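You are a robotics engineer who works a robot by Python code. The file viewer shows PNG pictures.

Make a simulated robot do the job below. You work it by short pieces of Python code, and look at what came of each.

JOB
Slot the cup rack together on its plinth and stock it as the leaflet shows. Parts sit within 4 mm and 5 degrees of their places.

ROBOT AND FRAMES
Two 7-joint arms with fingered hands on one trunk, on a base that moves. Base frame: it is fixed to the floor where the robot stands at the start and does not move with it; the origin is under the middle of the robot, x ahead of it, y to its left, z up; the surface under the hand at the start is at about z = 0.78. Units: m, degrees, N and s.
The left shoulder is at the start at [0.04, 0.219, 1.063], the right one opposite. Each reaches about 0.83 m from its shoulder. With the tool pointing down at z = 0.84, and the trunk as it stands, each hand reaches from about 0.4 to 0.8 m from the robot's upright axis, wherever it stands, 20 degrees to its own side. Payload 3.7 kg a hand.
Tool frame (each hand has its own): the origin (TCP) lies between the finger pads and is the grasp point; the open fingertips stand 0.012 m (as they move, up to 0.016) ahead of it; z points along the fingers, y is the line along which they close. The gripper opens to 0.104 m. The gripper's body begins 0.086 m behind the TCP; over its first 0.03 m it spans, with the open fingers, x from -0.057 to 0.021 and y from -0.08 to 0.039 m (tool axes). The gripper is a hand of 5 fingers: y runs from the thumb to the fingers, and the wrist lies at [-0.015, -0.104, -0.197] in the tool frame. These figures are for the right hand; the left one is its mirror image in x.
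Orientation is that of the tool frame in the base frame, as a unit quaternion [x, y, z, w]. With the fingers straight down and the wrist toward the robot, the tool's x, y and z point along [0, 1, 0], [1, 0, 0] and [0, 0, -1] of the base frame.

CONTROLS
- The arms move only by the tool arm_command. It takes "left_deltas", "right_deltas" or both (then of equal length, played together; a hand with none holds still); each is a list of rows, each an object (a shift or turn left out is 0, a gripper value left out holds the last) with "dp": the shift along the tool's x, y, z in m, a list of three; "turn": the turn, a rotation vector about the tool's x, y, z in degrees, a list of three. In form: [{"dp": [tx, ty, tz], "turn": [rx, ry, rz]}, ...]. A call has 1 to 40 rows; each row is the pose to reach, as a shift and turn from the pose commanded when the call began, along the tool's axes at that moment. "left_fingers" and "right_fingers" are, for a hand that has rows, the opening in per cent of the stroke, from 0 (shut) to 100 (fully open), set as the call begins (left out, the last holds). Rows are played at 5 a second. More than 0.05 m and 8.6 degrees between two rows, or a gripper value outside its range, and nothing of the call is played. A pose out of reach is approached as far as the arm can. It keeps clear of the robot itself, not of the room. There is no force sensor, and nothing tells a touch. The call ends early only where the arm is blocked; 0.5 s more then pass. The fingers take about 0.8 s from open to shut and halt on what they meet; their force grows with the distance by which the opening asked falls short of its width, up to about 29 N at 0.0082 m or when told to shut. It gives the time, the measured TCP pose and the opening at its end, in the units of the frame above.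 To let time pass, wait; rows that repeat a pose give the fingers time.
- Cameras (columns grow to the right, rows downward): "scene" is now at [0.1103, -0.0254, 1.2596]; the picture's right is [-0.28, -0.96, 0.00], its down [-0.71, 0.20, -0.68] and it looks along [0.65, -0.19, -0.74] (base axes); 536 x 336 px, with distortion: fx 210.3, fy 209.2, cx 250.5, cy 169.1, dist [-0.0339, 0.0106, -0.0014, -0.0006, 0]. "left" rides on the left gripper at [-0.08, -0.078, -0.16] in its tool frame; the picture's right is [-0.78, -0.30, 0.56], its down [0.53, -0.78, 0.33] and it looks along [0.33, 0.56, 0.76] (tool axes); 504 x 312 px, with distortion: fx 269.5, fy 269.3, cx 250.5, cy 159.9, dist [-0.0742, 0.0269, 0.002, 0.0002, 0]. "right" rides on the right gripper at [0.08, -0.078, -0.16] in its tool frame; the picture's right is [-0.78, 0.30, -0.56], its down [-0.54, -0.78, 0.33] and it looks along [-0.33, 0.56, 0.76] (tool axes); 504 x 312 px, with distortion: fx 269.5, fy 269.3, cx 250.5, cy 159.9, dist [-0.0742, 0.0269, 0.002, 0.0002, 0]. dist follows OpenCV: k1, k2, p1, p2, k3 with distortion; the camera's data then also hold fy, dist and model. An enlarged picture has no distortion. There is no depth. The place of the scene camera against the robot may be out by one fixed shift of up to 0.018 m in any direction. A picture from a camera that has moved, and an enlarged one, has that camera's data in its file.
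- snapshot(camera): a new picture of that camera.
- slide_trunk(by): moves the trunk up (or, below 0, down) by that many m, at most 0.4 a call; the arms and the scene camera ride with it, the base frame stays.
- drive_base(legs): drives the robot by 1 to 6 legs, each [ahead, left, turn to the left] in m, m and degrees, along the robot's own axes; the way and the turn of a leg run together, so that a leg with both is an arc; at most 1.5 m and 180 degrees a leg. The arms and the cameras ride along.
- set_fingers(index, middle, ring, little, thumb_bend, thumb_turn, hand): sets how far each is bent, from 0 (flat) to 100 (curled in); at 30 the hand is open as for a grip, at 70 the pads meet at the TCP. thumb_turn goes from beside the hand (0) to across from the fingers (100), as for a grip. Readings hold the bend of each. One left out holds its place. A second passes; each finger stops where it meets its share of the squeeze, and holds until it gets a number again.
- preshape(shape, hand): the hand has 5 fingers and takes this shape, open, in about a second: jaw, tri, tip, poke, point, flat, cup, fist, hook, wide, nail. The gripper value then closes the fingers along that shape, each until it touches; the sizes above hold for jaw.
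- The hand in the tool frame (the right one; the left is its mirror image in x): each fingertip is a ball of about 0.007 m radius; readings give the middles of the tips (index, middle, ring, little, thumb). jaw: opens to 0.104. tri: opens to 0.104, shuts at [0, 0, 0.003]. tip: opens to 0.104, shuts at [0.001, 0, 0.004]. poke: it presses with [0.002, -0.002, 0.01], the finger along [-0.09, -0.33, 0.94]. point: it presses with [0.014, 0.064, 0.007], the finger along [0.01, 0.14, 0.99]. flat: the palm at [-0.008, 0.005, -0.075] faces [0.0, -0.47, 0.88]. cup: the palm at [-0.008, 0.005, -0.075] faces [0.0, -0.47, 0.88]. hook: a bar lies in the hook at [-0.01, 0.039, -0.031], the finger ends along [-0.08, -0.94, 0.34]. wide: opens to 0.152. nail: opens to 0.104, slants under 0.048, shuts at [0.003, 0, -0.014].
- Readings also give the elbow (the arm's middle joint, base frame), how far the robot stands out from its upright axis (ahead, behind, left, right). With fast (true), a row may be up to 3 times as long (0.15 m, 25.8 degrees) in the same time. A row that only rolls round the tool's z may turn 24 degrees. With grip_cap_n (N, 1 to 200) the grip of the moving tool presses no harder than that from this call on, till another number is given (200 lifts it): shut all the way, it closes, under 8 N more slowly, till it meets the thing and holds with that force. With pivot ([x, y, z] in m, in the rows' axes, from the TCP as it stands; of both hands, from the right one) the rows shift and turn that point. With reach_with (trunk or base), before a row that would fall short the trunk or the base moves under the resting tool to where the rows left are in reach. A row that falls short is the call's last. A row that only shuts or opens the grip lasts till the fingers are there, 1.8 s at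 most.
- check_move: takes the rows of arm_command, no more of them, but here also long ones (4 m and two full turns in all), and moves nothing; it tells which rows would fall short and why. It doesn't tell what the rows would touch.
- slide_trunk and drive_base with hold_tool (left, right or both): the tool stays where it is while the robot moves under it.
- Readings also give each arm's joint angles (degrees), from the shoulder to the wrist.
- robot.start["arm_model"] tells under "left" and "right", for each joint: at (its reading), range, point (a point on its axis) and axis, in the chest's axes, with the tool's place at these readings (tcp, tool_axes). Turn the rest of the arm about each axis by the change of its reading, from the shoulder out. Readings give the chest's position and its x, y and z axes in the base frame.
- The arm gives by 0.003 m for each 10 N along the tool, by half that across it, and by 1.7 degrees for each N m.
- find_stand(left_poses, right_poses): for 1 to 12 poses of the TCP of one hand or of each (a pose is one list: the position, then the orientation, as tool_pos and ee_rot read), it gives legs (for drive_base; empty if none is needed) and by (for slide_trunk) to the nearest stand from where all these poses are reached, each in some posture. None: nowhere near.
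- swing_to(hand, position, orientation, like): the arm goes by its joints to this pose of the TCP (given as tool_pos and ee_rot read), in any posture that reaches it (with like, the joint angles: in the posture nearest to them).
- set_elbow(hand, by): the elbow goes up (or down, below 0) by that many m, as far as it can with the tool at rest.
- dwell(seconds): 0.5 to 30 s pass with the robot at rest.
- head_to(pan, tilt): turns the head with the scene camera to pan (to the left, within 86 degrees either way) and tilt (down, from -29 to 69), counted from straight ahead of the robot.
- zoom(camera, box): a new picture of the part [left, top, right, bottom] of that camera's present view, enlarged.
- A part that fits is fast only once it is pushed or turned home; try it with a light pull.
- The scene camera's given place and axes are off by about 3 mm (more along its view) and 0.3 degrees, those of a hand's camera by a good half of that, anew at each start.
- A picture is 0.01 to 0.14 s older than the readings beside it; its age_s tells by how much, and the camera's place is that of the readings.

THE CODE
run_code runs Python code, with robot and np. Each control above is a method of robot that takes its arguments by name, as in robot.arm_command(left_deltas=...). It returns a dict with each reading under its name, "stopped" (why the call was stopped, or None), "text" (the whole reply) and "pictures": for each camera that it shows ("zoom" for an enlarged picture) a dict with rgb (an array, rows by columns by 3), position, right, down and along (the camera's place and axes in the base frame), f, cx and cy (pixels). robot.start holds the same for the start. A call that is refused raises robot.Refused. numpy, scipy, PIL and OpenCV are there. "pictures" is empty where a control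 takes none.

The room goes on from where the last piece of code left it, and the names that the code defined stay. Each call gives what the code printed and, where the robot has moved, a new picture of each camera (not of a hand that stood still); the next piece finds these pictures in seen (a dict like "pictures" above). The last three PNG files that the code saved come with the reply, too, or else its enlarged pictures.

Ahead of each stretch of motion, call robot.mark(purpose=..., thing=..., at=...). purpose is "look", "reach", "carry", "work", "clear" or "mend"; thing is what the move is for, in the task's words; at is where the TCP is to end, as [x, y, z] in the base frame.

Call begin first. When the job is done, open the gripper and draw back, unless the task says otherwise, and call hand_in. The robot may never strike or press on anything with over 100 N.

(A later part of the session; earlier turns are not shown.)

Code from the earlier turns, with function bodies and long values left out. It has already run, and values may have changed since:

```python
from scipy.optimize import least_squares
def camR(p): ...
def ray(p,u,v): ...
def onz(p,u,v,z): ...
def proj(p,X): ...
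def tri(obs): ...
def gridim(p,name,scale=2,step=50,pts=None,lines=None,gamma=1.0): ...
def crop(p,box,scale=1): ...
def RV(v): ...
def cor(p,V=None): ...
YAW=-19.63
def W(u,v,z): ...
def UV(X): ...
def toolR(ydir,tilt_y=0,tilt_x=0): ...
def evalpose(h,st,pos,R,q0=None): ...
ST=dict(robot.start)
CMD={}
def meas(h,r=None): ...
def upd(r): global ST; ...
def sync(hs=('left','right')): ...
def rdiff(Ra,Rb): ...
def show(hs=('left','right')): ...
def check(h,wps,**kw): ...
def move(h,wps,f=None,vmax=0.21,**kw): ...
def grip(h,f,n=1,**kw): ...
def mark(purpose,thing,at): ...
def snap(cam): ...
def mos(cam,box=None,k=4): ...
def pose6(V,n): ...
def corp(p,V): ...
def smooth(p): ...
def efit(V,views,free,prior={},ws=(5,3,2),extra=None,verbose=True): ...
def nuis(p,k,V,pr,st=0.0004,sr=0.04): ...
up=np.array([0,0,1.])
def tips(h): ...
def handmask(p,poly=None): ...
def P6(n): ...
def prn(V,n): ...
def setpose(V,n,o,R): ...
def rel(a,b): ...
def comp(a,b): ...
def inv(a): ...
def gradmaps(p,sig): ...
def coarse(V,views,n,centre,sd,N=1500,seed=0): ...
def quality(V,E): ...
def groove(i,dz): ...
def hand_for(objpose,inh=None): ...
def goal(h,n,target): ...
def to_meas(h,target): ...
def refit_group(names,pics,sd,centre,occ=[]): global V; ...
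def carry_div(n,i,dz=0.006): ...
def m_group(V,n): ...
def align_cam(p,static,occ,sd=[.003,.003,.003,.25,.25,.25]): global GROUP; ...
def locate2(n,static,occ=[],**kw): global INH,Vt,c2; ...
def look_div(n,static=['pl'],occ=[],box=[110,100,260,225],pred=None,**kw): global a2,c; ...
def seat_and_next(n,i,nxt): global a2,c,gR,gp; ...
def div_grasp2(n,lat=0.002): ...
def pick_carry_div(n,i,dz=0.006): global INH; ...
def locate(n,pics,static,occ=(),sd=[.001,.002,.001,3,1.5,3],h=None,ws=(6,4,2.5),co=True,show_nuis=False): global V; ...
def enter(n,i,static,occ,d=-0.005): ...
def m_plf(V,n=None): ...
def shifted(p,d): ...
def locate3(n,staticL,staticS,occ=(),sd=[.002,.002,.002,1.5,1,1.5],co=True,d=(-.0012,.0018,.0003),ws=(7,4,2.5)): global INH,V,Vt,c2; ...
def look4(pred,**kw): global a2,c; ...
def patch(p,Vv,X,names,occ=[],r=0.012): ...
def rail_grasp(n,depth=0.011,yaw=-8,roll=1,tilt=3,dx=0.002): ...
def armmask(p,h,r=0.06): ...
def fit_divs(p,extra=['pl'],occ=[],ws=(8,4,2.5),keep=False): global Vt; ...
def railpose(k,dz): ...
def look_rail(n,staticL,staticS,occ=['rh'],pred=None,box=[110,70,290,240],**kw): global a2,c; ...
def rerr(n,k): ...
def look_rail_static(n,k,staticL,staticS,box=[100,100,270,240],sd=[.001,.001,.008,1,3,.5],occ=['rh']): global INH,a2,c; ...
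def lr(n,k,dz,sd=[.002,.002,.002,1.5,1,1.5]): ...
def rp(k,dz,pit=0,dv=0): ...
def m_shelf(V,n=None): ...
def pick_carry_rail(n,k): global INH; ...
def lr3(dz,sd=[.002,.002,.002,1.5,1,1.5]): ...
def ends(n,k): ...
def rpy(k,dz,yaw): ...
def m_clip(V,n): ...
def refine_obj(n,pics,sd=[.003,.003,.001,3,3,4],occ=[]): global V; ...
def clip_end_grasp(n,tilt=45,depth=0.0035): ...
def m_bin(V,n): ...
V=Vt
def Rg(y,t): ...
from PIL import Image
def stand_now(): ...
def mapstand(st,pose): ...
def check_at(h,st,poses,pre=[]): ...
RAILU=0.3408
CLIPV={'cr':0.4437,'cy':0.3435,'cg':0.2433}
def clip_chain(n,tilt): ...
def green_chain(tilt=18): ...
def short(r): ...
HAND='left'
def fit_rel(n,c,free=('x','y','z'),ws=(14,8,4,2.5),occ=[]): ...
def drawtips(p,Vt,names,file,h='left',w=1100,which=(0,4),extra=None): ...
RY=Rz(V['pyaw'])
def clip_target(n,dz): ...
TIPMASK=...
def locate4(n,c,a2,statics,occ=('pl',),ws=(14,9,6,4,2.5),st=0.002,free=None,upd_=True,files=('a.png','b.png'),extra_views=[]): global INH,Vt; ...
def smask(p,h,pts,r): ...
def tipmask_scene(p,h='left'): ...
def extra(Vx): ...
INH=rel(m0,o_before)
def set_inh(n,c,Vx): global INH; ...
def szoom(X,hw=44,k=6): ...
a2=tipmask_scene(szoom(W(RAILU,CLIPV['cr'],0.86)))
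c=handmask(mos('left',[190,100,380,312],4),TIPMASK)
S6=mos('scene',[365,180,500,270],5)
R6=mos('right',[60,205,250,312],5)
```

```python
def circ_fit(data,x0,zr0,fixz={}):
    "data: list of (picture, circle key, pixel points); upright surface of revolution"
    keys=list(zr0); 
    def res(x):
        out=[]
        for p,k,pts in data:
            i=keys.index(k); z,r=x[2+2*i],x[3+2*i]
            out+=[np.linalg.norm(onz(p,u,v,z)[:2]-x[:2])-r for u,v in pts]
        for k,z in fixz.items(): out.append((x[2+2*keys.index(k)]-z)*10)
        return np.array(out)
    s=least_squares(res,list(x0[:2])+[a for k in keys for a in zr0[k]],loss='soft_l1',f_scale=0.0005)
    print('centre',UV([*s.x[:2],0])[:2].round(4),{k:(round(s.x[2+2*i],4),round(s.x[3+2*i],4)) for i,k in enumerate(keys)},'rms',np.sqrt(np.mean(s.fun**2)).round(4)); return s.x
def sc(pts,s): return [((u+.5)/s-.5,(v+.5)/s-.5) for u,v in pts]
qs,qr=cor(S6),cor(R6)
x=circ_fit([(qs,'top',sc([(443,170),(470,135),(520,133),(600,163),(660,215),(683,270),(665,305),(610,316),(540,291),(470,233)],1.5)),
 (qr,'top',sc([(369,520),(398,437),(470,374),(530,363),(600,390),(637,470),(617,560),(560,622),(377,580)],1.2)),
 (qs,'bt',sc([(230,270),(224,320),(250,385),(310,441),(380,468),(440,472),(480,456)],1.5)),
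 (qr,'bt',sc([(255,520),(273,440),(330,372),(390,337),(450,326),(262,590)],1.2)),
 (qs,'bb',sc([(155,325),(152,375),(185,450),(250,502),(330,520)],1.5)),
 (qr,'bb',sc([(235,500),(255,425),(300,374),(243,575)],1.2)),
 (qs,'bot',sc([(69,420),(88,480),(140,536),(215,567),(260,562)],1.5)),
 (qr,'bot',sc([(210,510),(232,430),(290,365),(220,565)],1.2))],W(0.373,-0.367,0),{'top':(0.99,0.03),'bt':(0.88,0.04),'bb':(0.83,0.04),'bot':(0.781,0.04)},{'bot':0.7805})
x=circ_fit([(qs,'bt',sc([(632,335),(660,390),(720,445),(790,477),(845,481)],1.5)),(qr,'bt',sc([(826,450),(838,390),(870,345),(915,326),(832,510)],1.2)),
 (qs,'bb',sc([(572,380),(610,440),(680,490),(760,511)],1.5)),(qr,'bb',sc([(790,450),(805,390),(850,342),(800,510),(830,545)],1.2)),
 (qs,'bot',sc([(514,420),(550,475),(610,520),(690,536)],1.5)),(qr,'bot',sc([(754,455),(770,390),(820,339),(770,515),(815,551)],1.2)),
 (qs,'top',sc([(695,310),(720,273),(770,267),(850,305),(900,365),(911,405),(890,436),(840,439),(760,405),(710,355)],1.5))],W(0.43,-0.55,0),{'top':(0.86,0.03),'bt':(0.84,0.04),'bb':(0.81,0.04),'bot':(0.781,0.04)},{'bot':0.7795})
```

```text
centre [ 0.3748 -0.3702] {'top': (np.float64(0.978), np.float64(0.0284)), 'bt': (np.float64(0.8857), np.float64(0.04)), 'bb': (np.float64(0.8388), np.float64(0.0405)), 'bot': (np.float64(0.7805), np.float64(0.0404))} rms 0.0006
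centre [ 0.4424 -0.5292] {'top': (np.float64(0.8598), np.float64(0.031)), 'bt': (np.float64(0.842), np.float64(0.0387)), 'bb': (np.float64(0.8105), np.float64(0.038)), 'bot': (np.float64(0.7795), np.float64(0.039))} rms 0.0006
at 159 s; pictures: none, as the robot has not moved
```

```python
STK={'gc':dict(c=(0.3748,-0.3702),prof=[(0.779,0.0405),(0.8857,0.0405),(0.886,0.038),(0.978,0.0284)]),
     'yl':dict(c=(0.4424,-0.5292),prof=[(0.779,0.039),(0.845,0.039),(0.86,0.031)])}
def clip_pick(n,t,flip=False):
    o,R=pose6(V,n); gR=toolR(V[n+'yaw']-YAW+(90 if flip else -90),t); return o-up*0.005-gR@np.array([0,-0.0005,0.0036]),gR
def clip_put(n,t): return W(RAILU,CLIPV[n],0.8735),toolR(-90,t)
pre=[(CMD['left'][0]+up*0.07,CMD['left'][1])]
def ch_pick(g): return [(g[0]+up*0.15,g[1]),(g[0]+up*0.04,g[1]),g,(g[0]+up*0.14,g[1])]
def ch_put(g): return [(g[0]+up*0.06,g[1]),g,(g[0]+up*0.05,g[1])]
t=8; q0=np.array(ST['left_joint angles'])
mid=[(W(0.38,0.1,0.97),toolR(-90,15))]
def rep(st,g,ch,h='left',pre_=None):
    q,e,el=evalpose(h,st,g[0],g[1],q0); return short(check_at(h,st,ch,pre+mid if pre_ is None else pre_))[:90],q.round(0).tolist(),el.round(2).tolist()
for st in [(0.0,-0.26,0,.1169),(0.0,-0.30,0,.1169),(-0.02,-0.30,0,.1169),(-0.02,-0.34,0,.1169),(-0.02,-0.26,-15,.1169)]:
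    g=clip_pick('cy',t); print('ypick',st,rep(st,g,ch_pick(g)))
for st in [(0.0,-0.2,0,.1169),(0.0,-0.16,0,.1169),(0.0,-0.12,0,.1169)]:
    g=clip_put('cy',t); print('yput',st,rep(st,g,ch_put(g)))
    g=clip_pick('cg',t,True); print('gpick',st,rep(st,g,ch_pick(g)))
    g=clip_put('cg',t); print('gput',st,rep(st,g,ch_put(g)))
```

```text
ypick (0.0, -0.26, 0, 0.1169) ('OK', [66.0, -2.0, -80.0, 48.0, 102.0, -70.0, -90.0], [0.33, -0.07, 1.05])
ypick (0.0, -0.3, 0, 0.1169) ('OK', [65.0, 5.0, -79.0, 55.0, 102.0, -71.0, -90.0], [0.33, -0.07, 1.05])
ypick (-0.02, -0.3, 0, 0.1169) ('OK', [66.0, 2.0, -79.0, 47.0, 103.0, -73.0, -95.0], [0.31, -0.09, 1.06])
ypick (-0.02, -0.34, 0, 0.1169) ('OK', [66.0, 8.0, -78.0, 53.0, 104.0, -73.0, -95.0], [0.31, -0.09, 1.05])
ypick (-0.02, -0.26, -15, 0.1169) ('OK', [63.0, 20.0, -76.0, 65.0, 101.0, -66.0, -82.0], [0.36, -0.04, 1.05])
yput (0.0, -0.2, 0, 0.1169) ('OK', [47.0, 86.0, -66.0, 68.0, 132.0, -82.0, -121.0], [0.07, 0.33, 1.16])
gpick (0.0, -0.2, 0, 0.1169) ('OK', [59.0, 5.0, -67.0, 57.0, 21.0, -68.0, 48.0], [0.31, 0.03, 1.02])
gput (0.0, -0.2, 0, 0.1169) ('OK', [46.0, 91.0, -67.0, 92.0, 130.0, -66.0, -107.0], [0.05, 0.34, 1.17])
yput (0.0, -0.16, 0, 0.1169) ('OK', [48.0, 89.0, -68.0, 79.0, 133.0, -75.0, -116.0], [0.06, 0.38, 1.17])
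gpick (0.0, -0.16, 0, 0.1169) ('OK', [61.0, -2.0, -69.0, 50.0, 21.0, -66.0, 50.0], [0.32, 0.03, 1.03])
gput (0.0, -0.16, 0, 0.1169) ('OK', [46.0, 90.0, -66.0, 100.0, 127.0, -62.0, -100.0], [0.05, 0.38, 1.17])
yput (0.0, -0.12, 0, 0.1169) ('OK', [47.0, 90.0, -68.0, 88.0, 131.0, -69.0, -110.0], [0.06, 0.42, 1.17])
gpick (0.0, -0.12, 0, 0.1169) ('OK', [64.0, -10.0, -72.0, 39.0, 23.0, -64.0, 51.0], [0.32, 0.03, 1.05])
gput (0.0, -0.12, 0, 0.1169) ('OK', [45.0, 89.0, -65.0, 107.0, 123.0, -57.0, -92.0], [0.06, 0.42, 1.17])
at 159 s; pictures: scene
```

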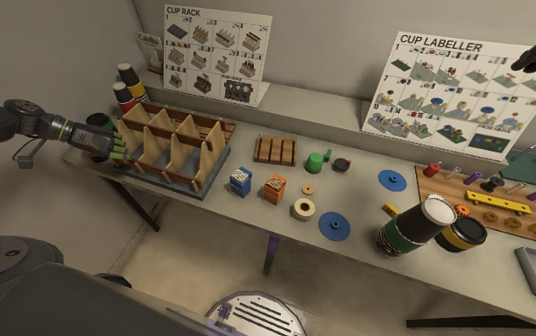

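```python
st=(0.0,-0.25,0,.1169)
for g,ch in [(clip_pick('cy',8),ch_pick),(clip_put('cy',8),ch_put)]: print(rep(st,g,ch(g)))
p0,R0=CMD['left']; g=clip_pick('cy',8)
wps=[(p0+up*0.075,None,0.05,0.15),(W(0.385,0.12,0.97),toolR(-100,18),0.12),(W(0.455,-0.175,0.925),g[1])]
r=check('left',wps)
if 'every row' in r['text']:
    mark('clear','red clip',p0+up*0.075)
    mark('reach','yellow clip',g[0])
    move('left',wps,f=54)
    r=upd(robot.drive_base(legs=[[0.04,-0.14,0.3]])); sync(); show()
```

```text
('OK', [66.0, -4.0, -80.0, 45.0, 102.0, -70.0, -91.0], [0.33, -0.07, 1.05])
('OK', [51.0, 80.0, -65.0, 50.0, 129.0, -92.0, -129.0], [0.1, 0.28, 1.14])
20 every row is in reach
left fingertips at the last pose, as now bent (base frame): [[0.344, -0.334, 0.921], [0.375, -0.316, 0.974], [0.386, -0.327, 0.985], [0.392, -0.334, 0.993], [0.399, -0.299, 0.922]]
left uv [ 0.4954 -0.3102  0.925 ] err mm [0. 0. 0.] deg [0. 0. 0.] w 0.0556 q [74.3, 8.1, -71.6, 62.9, 103.1, -81.1, -79.9] elb [ 0.35 -0.    1.1 ] bend [48.0, 93.0, 95.0, 96.0, 49.0, 100.0]
right uv [ 0.476  -0.4898  1.2098] err mm [0. 0. 0.] deg [0. 0. 0.] w 0.1036 q [93.1, 46.5, -45.8, 105.1, -108.6, 112.2, -134.0] elb [ 0.27 -0.69  1.2 ] bend [30.0, 30.0, 30.0, 30.0, 30.0, 97.0]
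t 165.5 base [ 0.0014 -0.2491] 0.03 chest [ 0.0049 -0.2492  1.1756] out [0.607, 0.334, 0.319, 0.521]
at 166 s; pictures: scene, right, left
```

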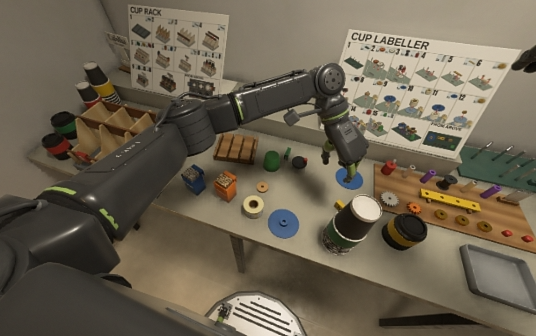

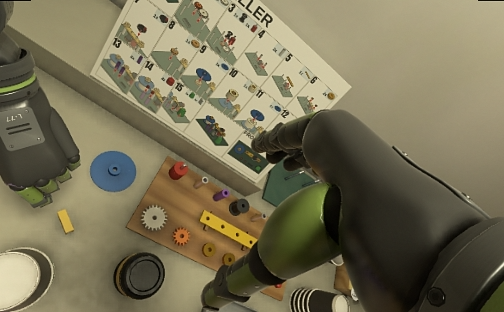

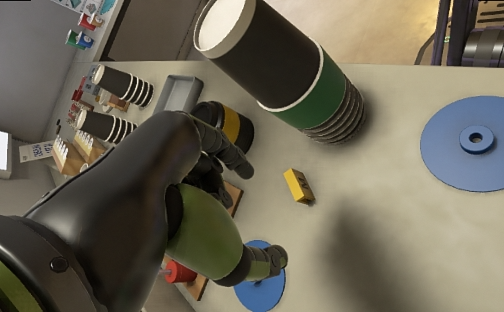

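```python
L7=mos('left',[262,150,335,220],6); S7=mos('scene',[280,60,385,225],5); R7=mos('right',[0,80,125,250],5)
Vt=dict(V); pr={}
f=nuis(L7,'L7',Vt,pr,0.001,0.08)+nuis(S7,'S7',Vt,pr,0.0006,0.06)+nuis(R7,'R7',Vt,pr,0.001,0.08)+['cyx','cyy','cyyaw']
Vt,E=efit(Vt,[(L7,['cy'],[]),(S7,['cy'],[]),(R7,['cy'],[])],f,pr,ws=(10,7,4,2.5),verbose=False); print(quality(Vt,E)); prn(V,'cy'); prn(Vt,'cy')
for p in (L7,S7,R7): print((UV(corp(p,Vt)['position']-cor(p)['position'])*1000).round(1))
V.update({k:Vt[k] for k in ['cyx','cyy','cyyaw']})
def toolgrid(p,h,plane,file,w=900,rng=None,Vx=None):
    q=cor(p) if Vx is None else corp(p,Vx); P_,R_=meas(h); s=w/max(q['rgb'].shape[:2]); v=crop(q,[0,0,q['rgb'].shape[1],q['rgb'].shape[0]],s); im=(255*(v['rgb']/255.)**0.6).astype(np.uint8)
    return v,im
v,im=toolgrid(S7,'left',0,'a.png',1200); Image.fromarray(im).save('a.png'); VS=v
v,im=toolgrid(R7,'left',0,'b.png',1200); Image.fromarray(im).save('b.png'); VR=v
```

```text
[('left', 'cy', 102, 0.84), ('scene', 'cy', 16, 1.0), ('right', 'cy', 43, 0.84)]
cy [ 0.4753 -0.3707  0.8062] yaw -37.96 roll 0.0 pit 0.0
cy [ 0.474  -0.3707  0.8062] yaw -37.77 roll 0.0 pit 0.0
[-0.2  1.  -0.1]
[ 0.  -0.1  0. ]
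[ 0.2 -0.8  0.1]
at 166 s; pictures: a.png, b.png
```

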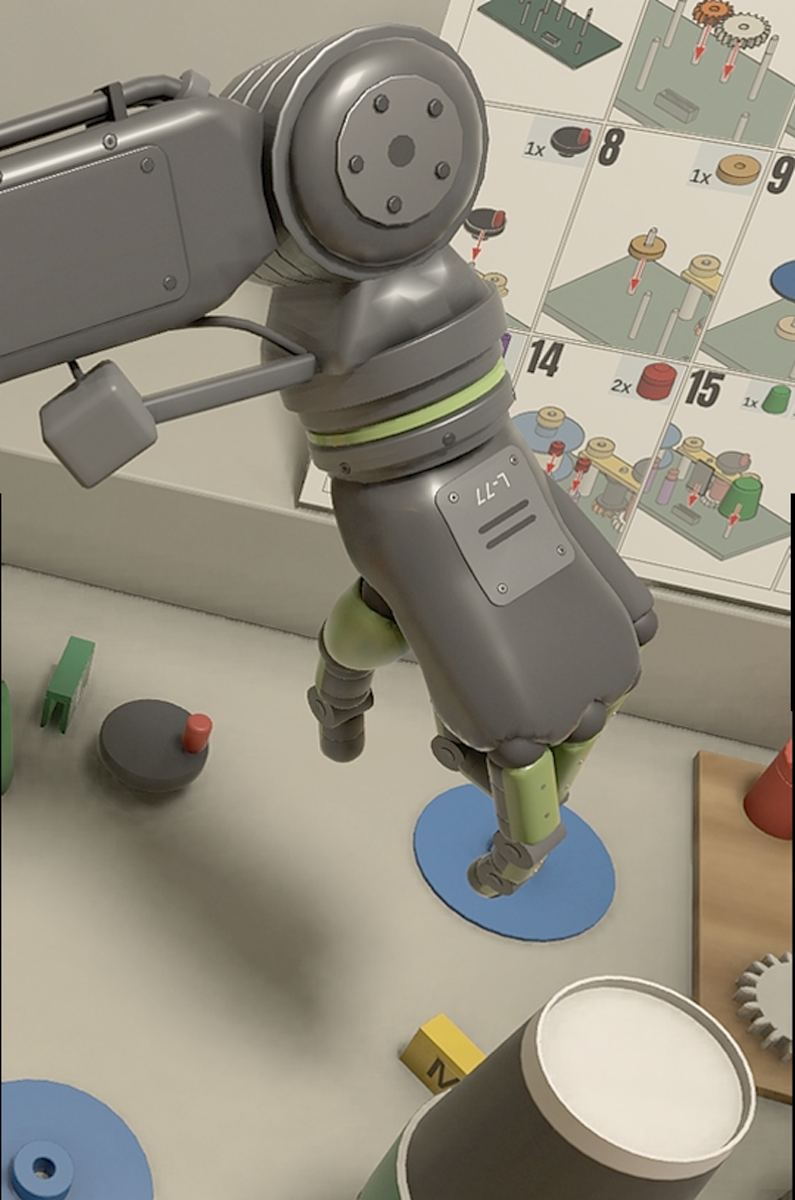

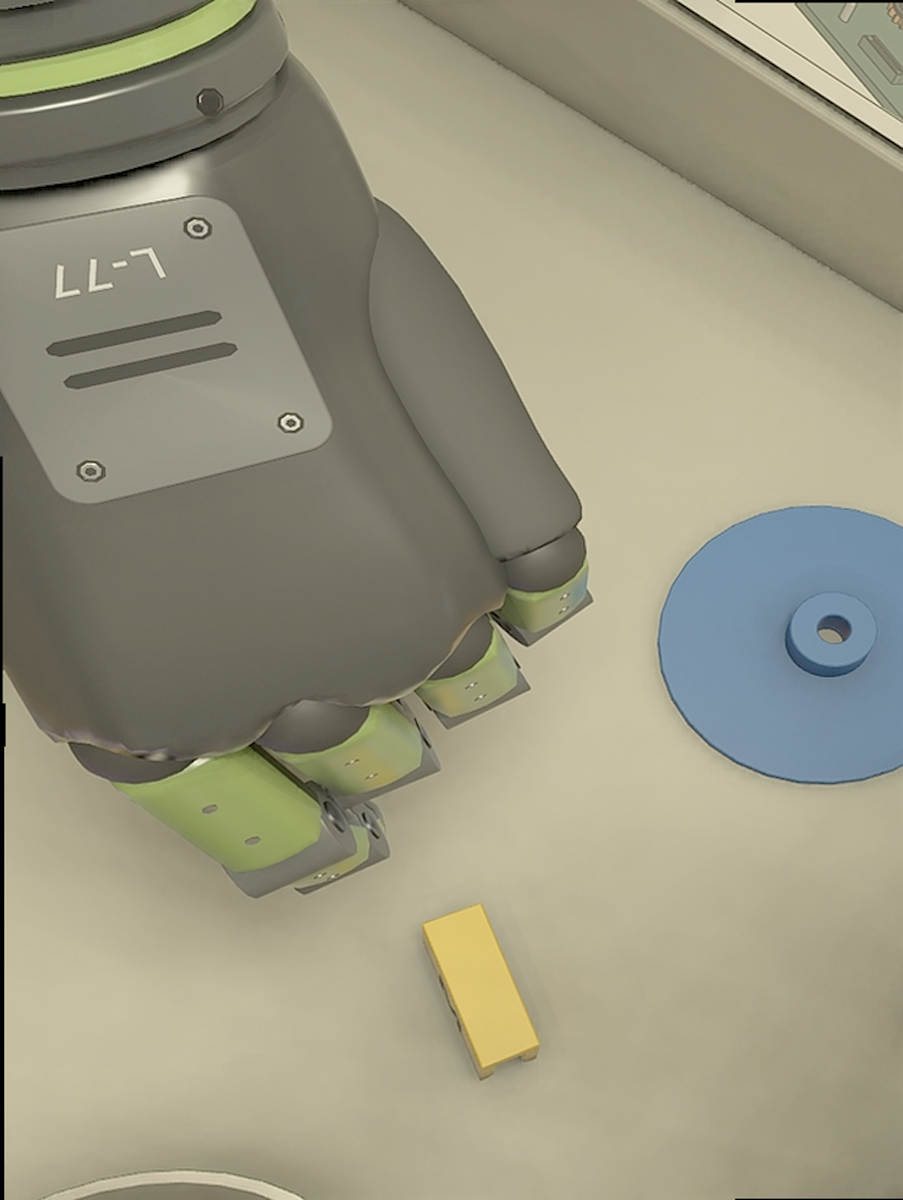

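```python
P_,R_=meas('left')
for nm,a,b in [('dot1',(545,787),(209,808)),('dot2',(548,815),(252,840)),('scr_ul',(513,460),(197,228)),('scr_ll',(561,550),(290,422)),('scr_li',(502,588),(90,470)),('ringscrew',(448,440),(209,101)),('mcp2',(590,722),(315,715)),('mcp1',(520,755),(135,750)),('mcp4',(640,625),(545,555))]:
    X,e=tri([(VS,*a),(VR,*b)]); print(nm,((X-P_)@R_*1000).round(1),e)
def onplane(v,px,x0):
    o,d=ray(v,*px); o=(o-P_)@R_; d=d@R_; return ((o+d*(x0-o[0])/d[0])*1000).round(1)
for nm,px,x0 in [('pip',(513,853),-0.014),('dip',(492,880),-0.011),('mid pip',(447,752),0.003),('thumb ip',(322,706),-0.008),('thumb mcp',(350,645),-0.003),('thumb base',(375,600),-0.004),('cam',(100,425),-0.08),('wrist cap',(402,150),-0.03)]: print(nm,onplane(VS,px,x0))
print('px/mm',VS['f']/((P_+R_@[0,0,-0.08]-VS['position'])@VS['along'])/1000)
```

```text
dot1 [ -7.3  42.7 -65.6] [0.4, 0.4]
dot2 [ -5.5  46.9 -52.9] [0.3, 0.3]
scr_ul [  26.   -23.7 -132. ] [0.2, 0.2]
scr_ll [  26.     0.9 -113.6] [0.2, 0.2]
scr_li [   1.8    1.1 -113.9] [0.2, 0.2]
ringscrew [  32.8  -51.7 -116.4] [0.9, 0.9]
mcp2 [ 11.6  37.4 -78.6] [1.0, 1.0]
mcp1 [-11.5  32.9 -75.9] [0.8, 0.8]
mcp4 [ 50.2  22.1 -80.4] [0.4, 0.4]
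pip [-14.   46.5 -37.3]
dip [-11.   43.2 -12.4]
mid pip [  3.    3.9 -30.7]
thumb ip [ -8.  -41.3 -18.2]
thumb mcp [ -3.  -40.4 -50.3]
thumb base [ -4.  -35.2 -79.5]
cam [ -80.   -87.1 -164.5]
wrist cap [ -30.   -44.3 -249.9]
px/mm 3.168707788647891
at 166 s; pictures: none, as the robot has not moved
```

```python
g=clip_pick('cy',8); off=corp(L7,Vt)['position']-cor(L7)['position']
gp=g[0]-off
wps=[(gp+up*0.05+W(0.003,0.006,0),g[1],0.02),(gp+up*0.022,g[1],0,0.1)]
r=check('left',wps)
mark('reach','yellow clip',gp); move('left',wps); show(['left'])
c=mos('left',[200,130,345,290],4)
Vt=fit_rel('cy',c); o,R=pose6(Vt,'cy'); print('tips in clip frame',((tips('left')[[0,4]]-o)@R*1000).round(1))
drawtips(c,Vt,['cy'],'a.png',w=800)
```

```text
7 every row is in reach
left fingertips at the last pose, as now bent (base frame): [[0.292, -0.528, 0.822], [0.326, -0.508, 0.874], [0.336, -0.519, 0.884], [0.343, -0.528, 0.892], [0.352, -0.489, 0.824]]
left uv [ 0.4724 -0.3711  0.8256] err mm [-1.1  0.6 -1.3] deg [-0.05  0.15  0.25] w 0.0556 q [67.9, -1.8, -80.2, 52.2, 102.0, -69.8, -85.2] elb [ 0.34 -0.06  1.06] bend [48.0, 93.0, 95.0, 96.0, 49.0, 100.0]
t 167.5 base [ 0.0013 -0.249 ] 0.03 chest [ 0.0046 -0.2488  1.1758] out [0.585, 0.334, 0.273, 0.521]
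[('left', 'cy', 103, 0.82)]
cy [ 0.4734 -0.3716  0.8051] yaw -37.77 roll 0.0 pit 0.0
tips in clip frame [[ -0.6 -35.1  16.1]
 [ -1.   36.   17.4]]
at 167 s; pictures: scene, left, a.png
```

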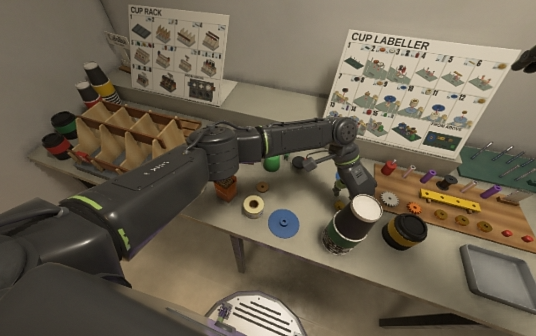

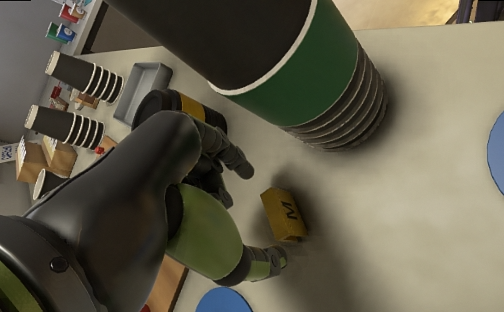

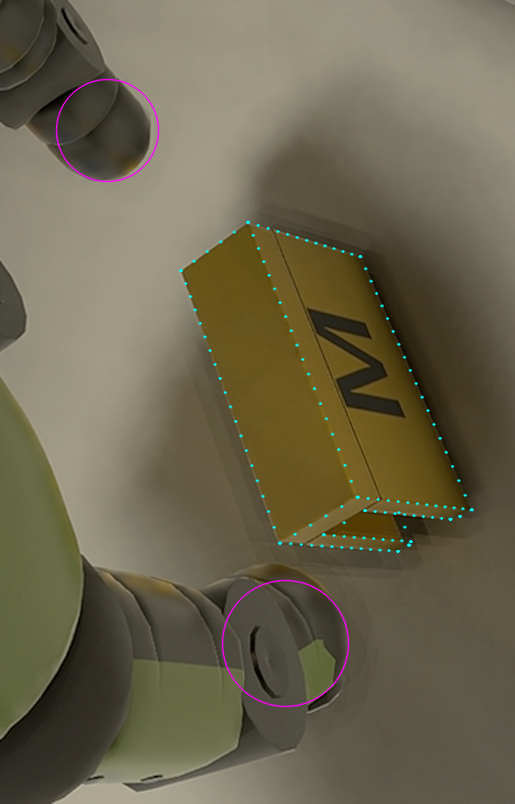

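```python
p,Rc=CMD['left']
move('left',[(p-up*0.0212+R@np.array([0.0006,-0.0004,0]),None,0,0.08)])
grip('left',0,grip_cap_n=8); show(['left'])
c=mos('left',[190,130,320,260],4)
V.update({k:Vt[k] for k in P6('cy')}); Vt=fit_rel('cy',c,('x','y','z','yaw','roll','pit'))
o,R=pose6(Vt,'cy'); print('tips in clip frame',((tips('left')[[0,4]]-o)@R*1000).round(1))
drawtips(c,Vt,['cy'],'a.png',w=800)
```

```text
left uv [ 0.4738 -0.3725  0.8046] err mm [ 0.1 -0.1 -1.1] deg [0.19 0.23 0.26] w 0.034 q [67.2, -2.8, -82.7, 49.2, 104.0, -67.8, -88.1] elb [ 0.33 -0.06  1.06] bend [56.0, 97.0, 99.0, 100.0, 57.0, 100.0]
t 170.2 base [ 0.0013 -0.249 ] 0.03 chest [ 0.0046 -0.2488  1.1752] out [0.585, 0.334, 0.274, 0.521]
[('left', 'cy', 77, 0.71)]
cy [ 0.4709 -0.3699  0.8088] yaw -38.67 roll -1.98 pit -7.75
tips in clip frame [[  3.3 -23.6  -9.9]
 [  2.4  25.8  -7.5]]
at 170 s; pictures: scene, left, a.png
```

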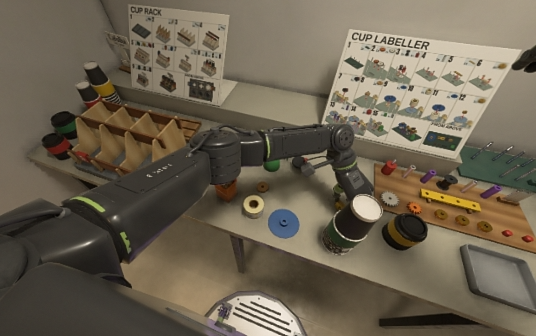

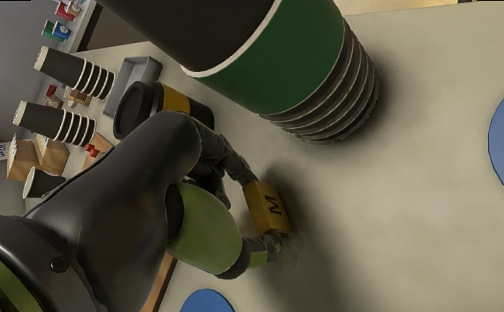

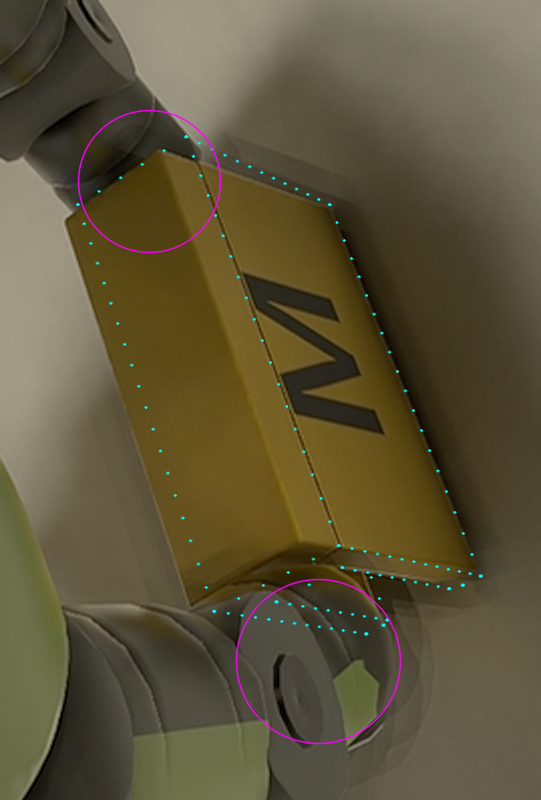

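```python
TIPMASK2=[(-50,215),(100,148),(165,108),(197,112),(231,146),(255,176),(243,186),(246,236),(268,229),(283,240),(284,260),(240,275),(165,283),(150,330),(-50,330)]
def refit_held(n,c,sd=[.002,.002,.002,2,2,2]):
    global Vt,INH
    c.pop('id',None); Vt=coarse(dict(V),[(c,[n],[])],n,pose6(V,n)[0],sd)
    Vt,E=efit(Vt,[(c,[n],[])],P6(n),{},ws=(5,3,2),verbose=False); print(quality(Vt,E)); prn(Vt,n)
handmask(c,TIPMASK2); o,R=pose6(V,'cy'); setpose(V,'cy',o+up*0.002+R@[0.001,0,0],R)
refit_held('cy',c)
o,R=pose6(Vt,'cy'); print('tips in clip frame',((tips('left')[[0,4]]-o)@R*1000).round(1))
drawtips(c,Vt,['cy'],'a.png',w=800)
setpose(V,'cy',o,R); INH=rel(meas('left'),(o,R))
p,Rc=CMD['left']; g=goal('left','cy',clip_target('cy',0.029))
wps=[(p+up*0.10+W(0.008,0.012,0),None,0.05,0.14),(W(0.42,-0.1,0.95),toolR(-112,10),0.12),(W(0.345,0.15,0.935),g[1],0.08),(g[0]+up*0.03,g[1],0.028),(g[0],g[1],0,0.08)]
r=check('left',wps)
```

```text
[('left', 'cy', 86, 0.87)]
cy [ 0.4729 -0.374   0.8068] yaw -37.55 roll 0.5 pit -0.99
tips in clip frame [[ -0.1 -22.   -6.3]
 [ -0.2  27.4  -6.3]]
25 every row is in reach
left fingertips at the last pose, as now bent (base frame): [[0.429, 0.189, 0.889], [0.44, 0.215, 0.947], [0.456, 0.214, 0.957], [0.465, 0.21, 0.964], [0.446, 0.236, 0.89]]
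at 170 s; pictures: scene, a.png
```

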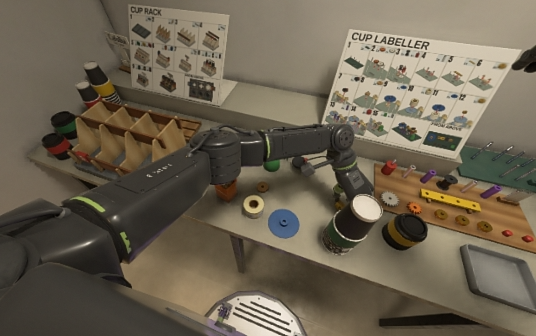

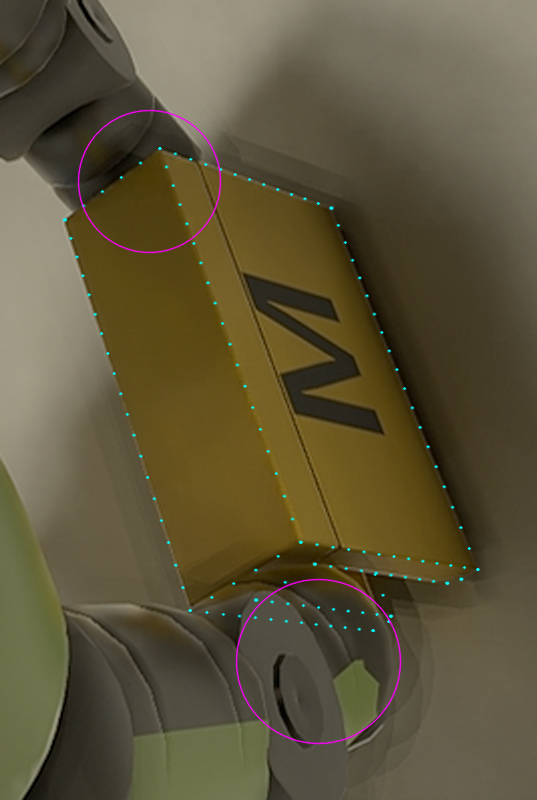

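```python
mark('carry','yellow clip',g[0]); move('left',wps); show(['left'])
setpose(V,'cy',*comp(meas('left'),INH))
c=handmask(mos('left',[170,60,400,312],4),TIPMASK2)
a2=tipmask_scene(szoom(W(RAILU,CLIPV['cy'],0.87)))
locate4('cy',c,a2,['r1','d2','d3','d4'])
o,R=pose6(Vt,'cy'); print('bottom',UV(o+R@[0,0,-V['Chb']]),'rail',UV(pose6(Vt,'r1')[0]))
```

```text
left uv [0.3411 0.3458 0.8934] err mm [0.6 0.4 0. ] deg [-0.11 -0.08 -0.11] w 0.0359 q [56.2, 82.3, -68.1, 52.0, 128.7, -94.0, -126.7] elb [0.1  0.29 1.15] bend [56.0, 98.0, 100.0, 100.0, 56.0, 100.0]
t 176.2 base [ 0.0013 -0.249 ] 0.03 chest [ 0.0028 -0.2471  1.1771] out [0.551, 0.333, 0.762, 0.518]
[('left', 'cy', 81, 0.86), ('left', 'r1', 113, 0.96), ('left', 'd2', 111, 0.86), ('left', 'd3', 52, 0.92), ('left', 'd4', 71, 0.94), ('scene', 'cy', 20, 0.8), ('scene', 'r1', 91, 0.9), ('scene', 'd2', 25, 0.88), ('scene', 'd3', 67, 0.87), ('scene', 'd4', 16, 0.94)]
left shift [-1.5  0.9 -0.5] [ 0.04 -0.01 -0.07]
scene shift [-0.3 -0.1  0. ] [0.01 0.02 0.01]
cy [0.3394 0.345  0.8959] yaw 0.85 roll -0.83 pit -2.8
bottom [0.3407 0.3446 0.8683] rail [0.341  0.3436 0.8599]
at 176 s; pictures: scene, left, a.png, b.png
```

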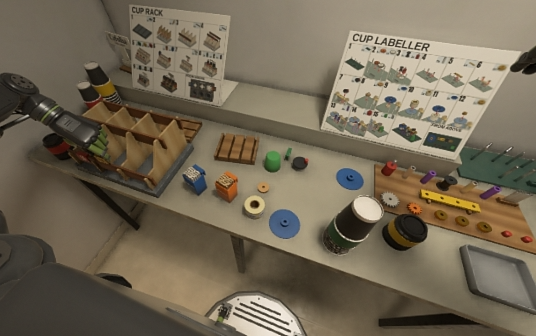

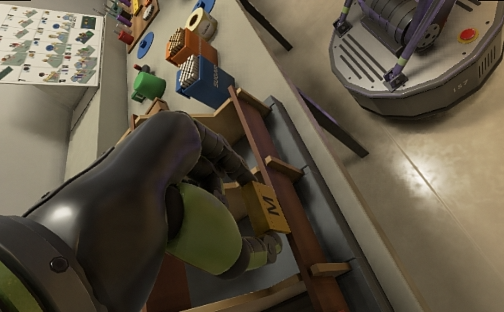

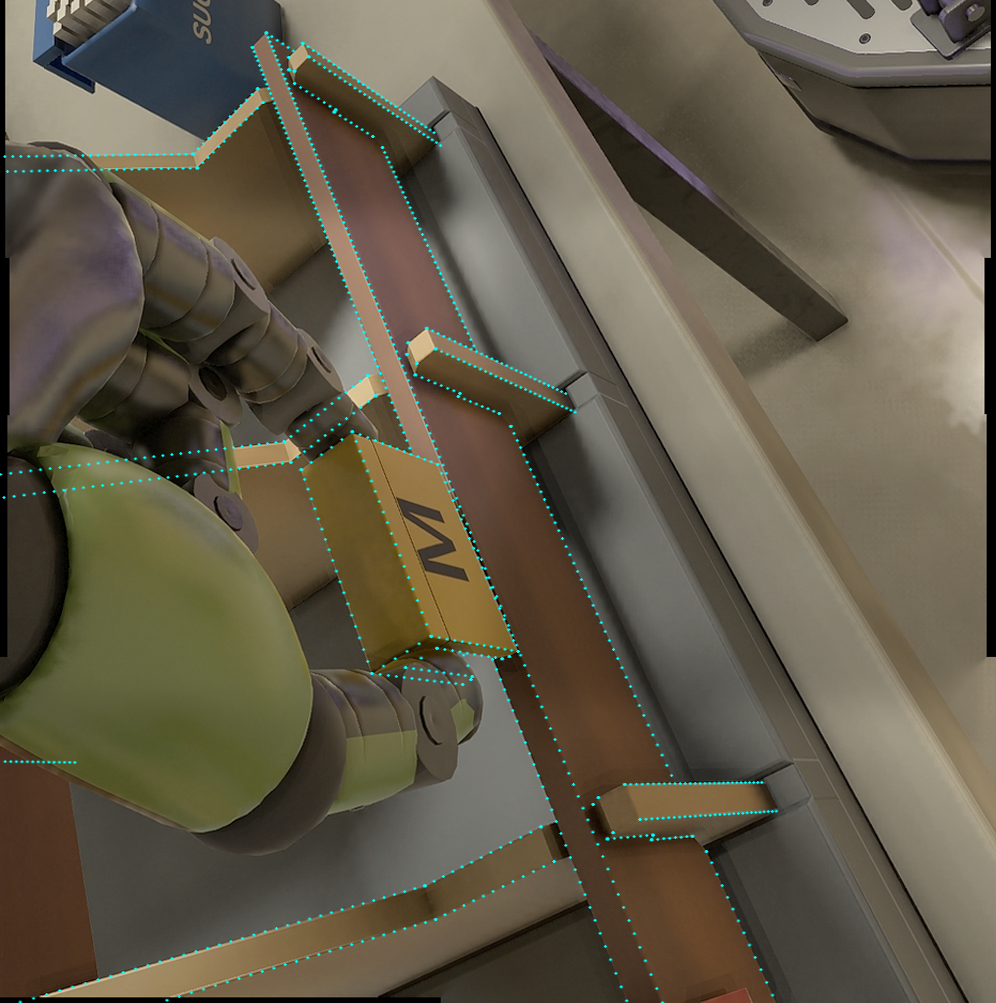

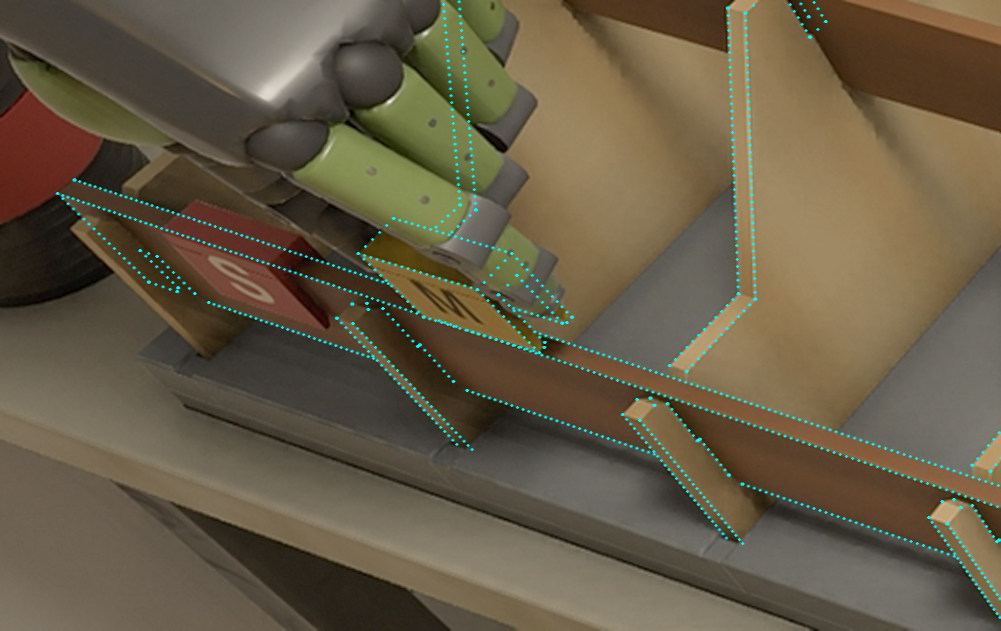

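```python
set_inh('cy',c,Vt)
o,R=pose6(Vt,'cy'); setpose(V,'cy',o+W(0.0004,-0.0003,-0.0005),RV(rdiff(R,RY)*0.85)@RY)
g1=goal('left','cy',(W(0.341,0.3436,0.8905),RY)); g2=goal('left','cy',(W(0.341,0.3436,0.8772),RY))
mark('carry','yellow clip',g2[0])
move('left',[(g1[0],g1[1],0.002,0.03),(g2[0],g2[1],0,0.025)]); show(['left'])
setpose(V,'cy',*comp(meas('left'),INH))
c=handmask(mos('left',[190,100,380,312],4),TIPMASK2); a2=tipmask_scene(szoom(W(RAILU,CLIPV['cy'],0.87)))
locate4('cy',c,a2,['r1','d2','d3'],files=('a.png',))
```

```text
left uv [0.3418 0.3455 0.875 ] err mm [ 0.2  1.2 -0.1] deg [ 0.08  0.12 -0.08] w 0.0359 q [55.8, 79.1, -68.4, 48.9, 126.0, -94.7, -126.9] elb [0.11 0.28 1.14] bend [56.0, 98.0, 100.0, 100.0, 56.0, 100.0]
t 177.9 base [ 0.0013 -0.249 ] 0.03 chest [ 0.0028 -0.2471  1.1771] out [0.551, 0.333, 0.758, 0.518]
[('left', 'cy', 64, 0.84), ('left', 'r1', 95, 0.95), ('left', 'd2', 105, 0.9), ('left', 'd3', 46, 0.93), ('scene', 'cy', 15, 0.67), ('scene', 'r1', 84, 0.86), ('scene', 'd2', 24, 0.96), ('scene', 'd3', 67, 0.85)]
left shift [-0.2 -1.6 -1. ] [-0.01 -0.07 -0.06]
scene shift [-0.3 -0.2  0. ] [0.01 0.02 0.01]
cy [0.3414 0.3422 0.8775] yaw 2.23 roll 3.68 pit 0.63
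at 178 s; pictures: scene, left, a.png
```

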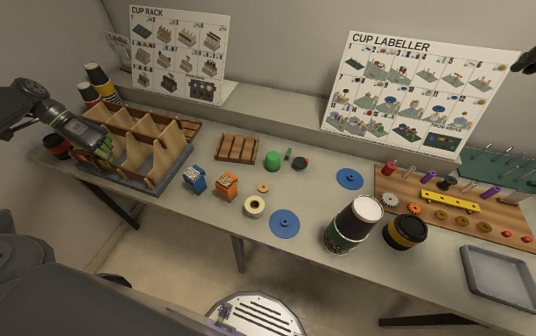

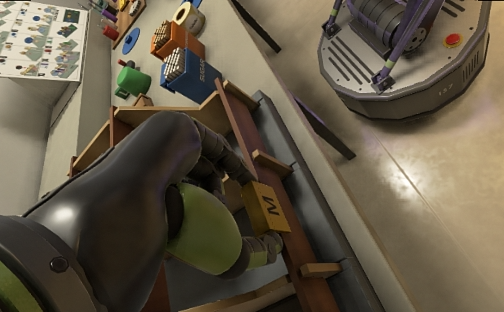

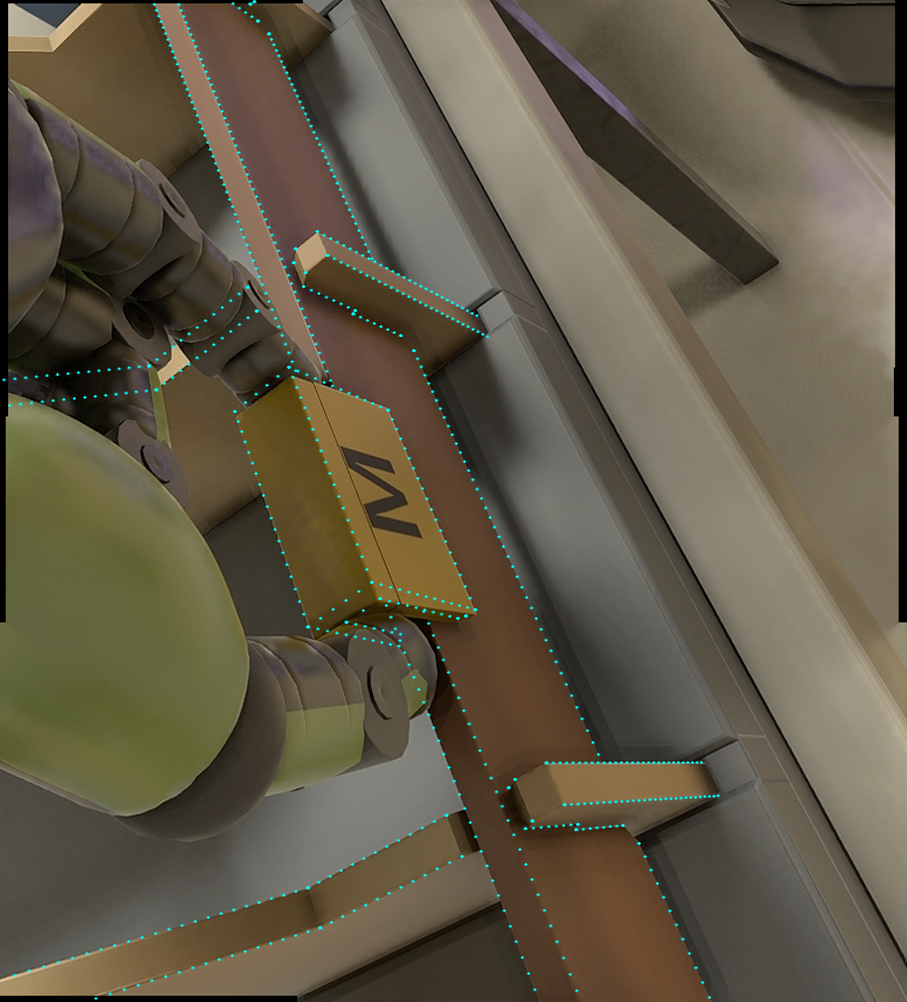

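```python
mark('clear','yellow clip',CMD['left'][0])
grip('left',47); show(['left'])
c=handmask(mos('left',[190,100,380,312],4),TIPMASK2); a2=tipmask_scene(szoom(W(RAILU,CLIPV['cy'],0.87)))
setpose(V,'cy',W(0.341+0.0012,0.3436-0.0005,0.866),RY)
locate4('cy',c,a2,['r1','d2','d3','cr'],ws=(8,6,4,3,2),files=('a.png','b.png'))
```

```text
left uv [0.3418 0.3459 0.8751] err mm [ 0.2  1.7 -0. ] deg [ 0.08  0.12 -0.08] w 0.049 q [55.7, 79.3, -68.4, 49.0, 126.1, -94.7, -126.9] elb [0.11 0.28 1.14] bend [51.0, 93.0, 97.0, 97.0, 51.0, 100.0]
t 179.2 base [ 0.0013 -0.249 ] 0.03 chest [ 0.0028 -0.2471  1.1771] out [0.551, 0.333, 0.759, 0.518]
[('left', 'cy', 61, 0.97), ('left', 'r1', 93, 0.95), ('left', 'd2', 108, 0.81), ('left', 'd3', 46, 0.93), ('scene', 'cy', 25, 0.96), ('scene', 'r1', 75, 0.89), ('scene', 'd2', 22, 1.0), ('scene', 'd3', 67, 0.87), ('scene', 'cr', 26, 1.0)]
left shift [-0.4 -1.3 -0.7] [ 0.   -0.02 -0.06]
scene shift [-0.4 -0.  -0.1] [ 0.01  0.02 -0.  ]
cy [0.3402 0.3423 0.8673] yaw 0.81 roll 0.39 pit 0.05
at 179 s; pictures: scene, left, a.png, b.png
```

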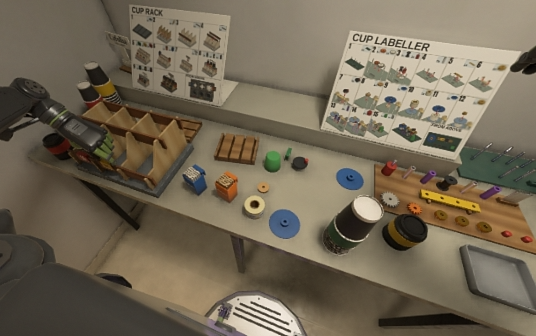

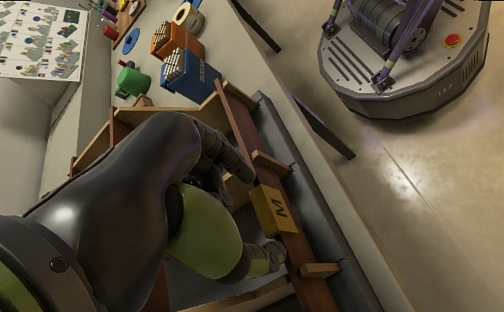

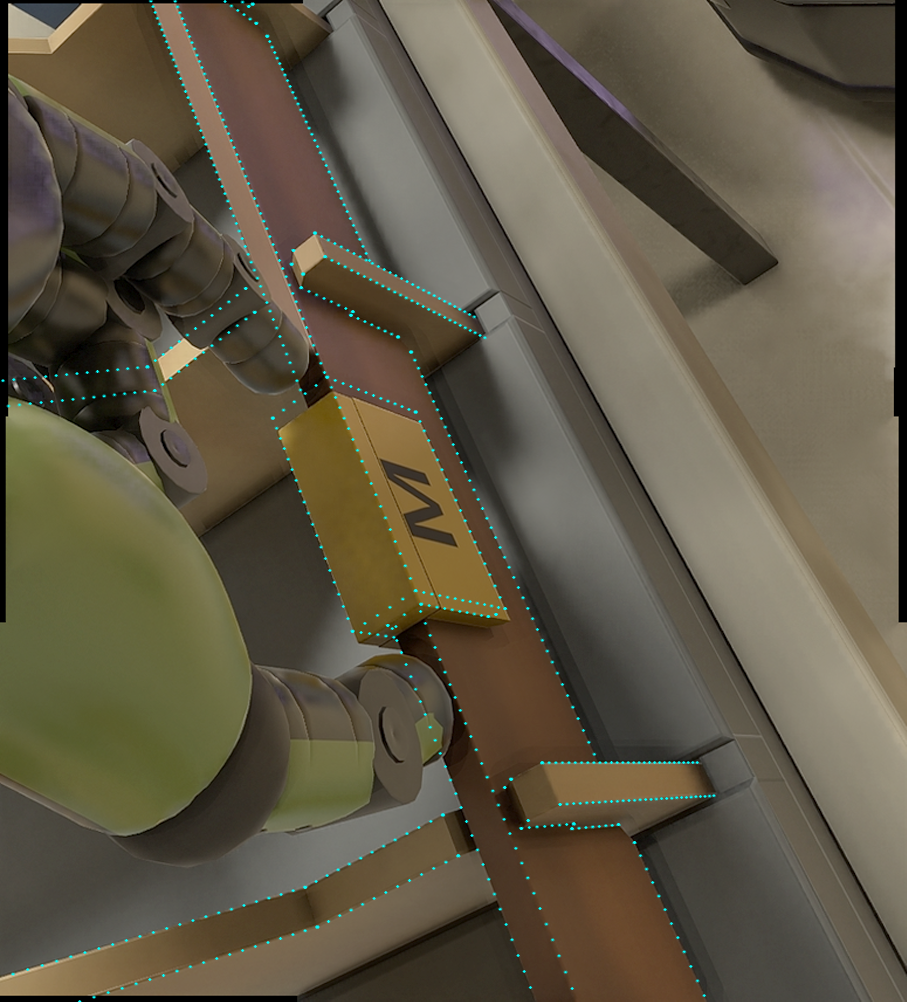

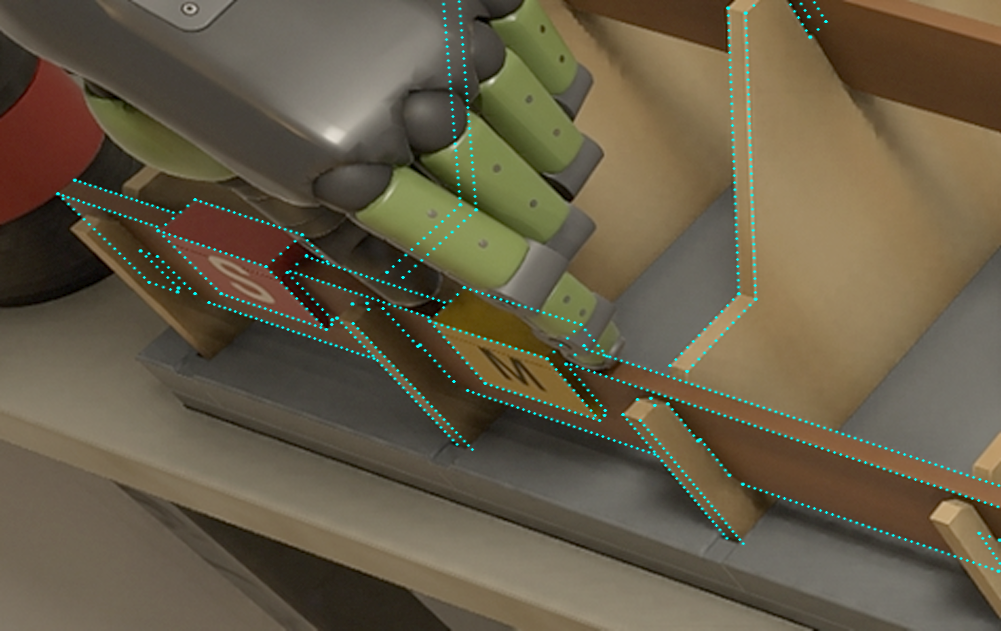

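```python
setpose(V,'cy',W(0.3408,0.344,0.8656),RY)
p0,R0=CMD['left']; g=clip_pick('cg',8,True); gp=g[0]+W(-0.0008,0,0)
wps=[(p0+up*0.085,None,0.05,0.15),(W(0.42,0.1,0.985),toolR(-60,8),0.12),(gp+up*0.095,g[1],0.06),(gp+up*0.024,g[1],0,0.1)]
r=check('left',wps+[(gp,g[1])])
if 'every row' in r['text']:
    mark('reach','green clip',gp); move('left',wps,f=52); show(['left'])
    c=mos('left',[200,130,345,290],4)
    Vt=fit_rel('cg',c); o,R=pose6(Vt,'cg'); print('tips in clip frame',((tips('left')[[0,4]]-o)@R*1000).round(1))
    drawtips(c,Vt,['cg'],'a.png',w=800)
```

```text
25 every row is in reach
left fingertips at the last pose, as now bent (base frame): [[0.567, -0.38, 0.801], [0.535, -0.366, 0.854], [0.54, -0.352, 0.866], [0.542, -0.341, 0.873], [0.508, -0.357, 0.802]]
left uv [ 0.6306 -0.1669  0.83  ] err mm [-0.3  1.2  1.2] deg [ 0.11 -0.05  0.21] w 0.0534 q [64.9, 16.0, -75.9, 69.0, 31.2, -68.9, 52.3] elb [0.33 0.04 1.05] bend [49.0, 93.0, 95.0, 96.0, 50.0, 100.0]
t 184.8 base [ 0.0013 -0.249 ] 0.03 chest [ 0.0041 -0.2474  1.1777] out [0.684, 0.333, 0.361, 0.521]
[('left', 'cg', 104, 0.9)]
cg [ 0.6298 -0.1647  0.8051] yaw -93.08 roll 0.0 pit 0.0
tips in clip frame [[  0.6  34.7  21.2]
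 [  2.4 -33.7  22. ]]
at 185 s; pictures: scene, left, a.png
```

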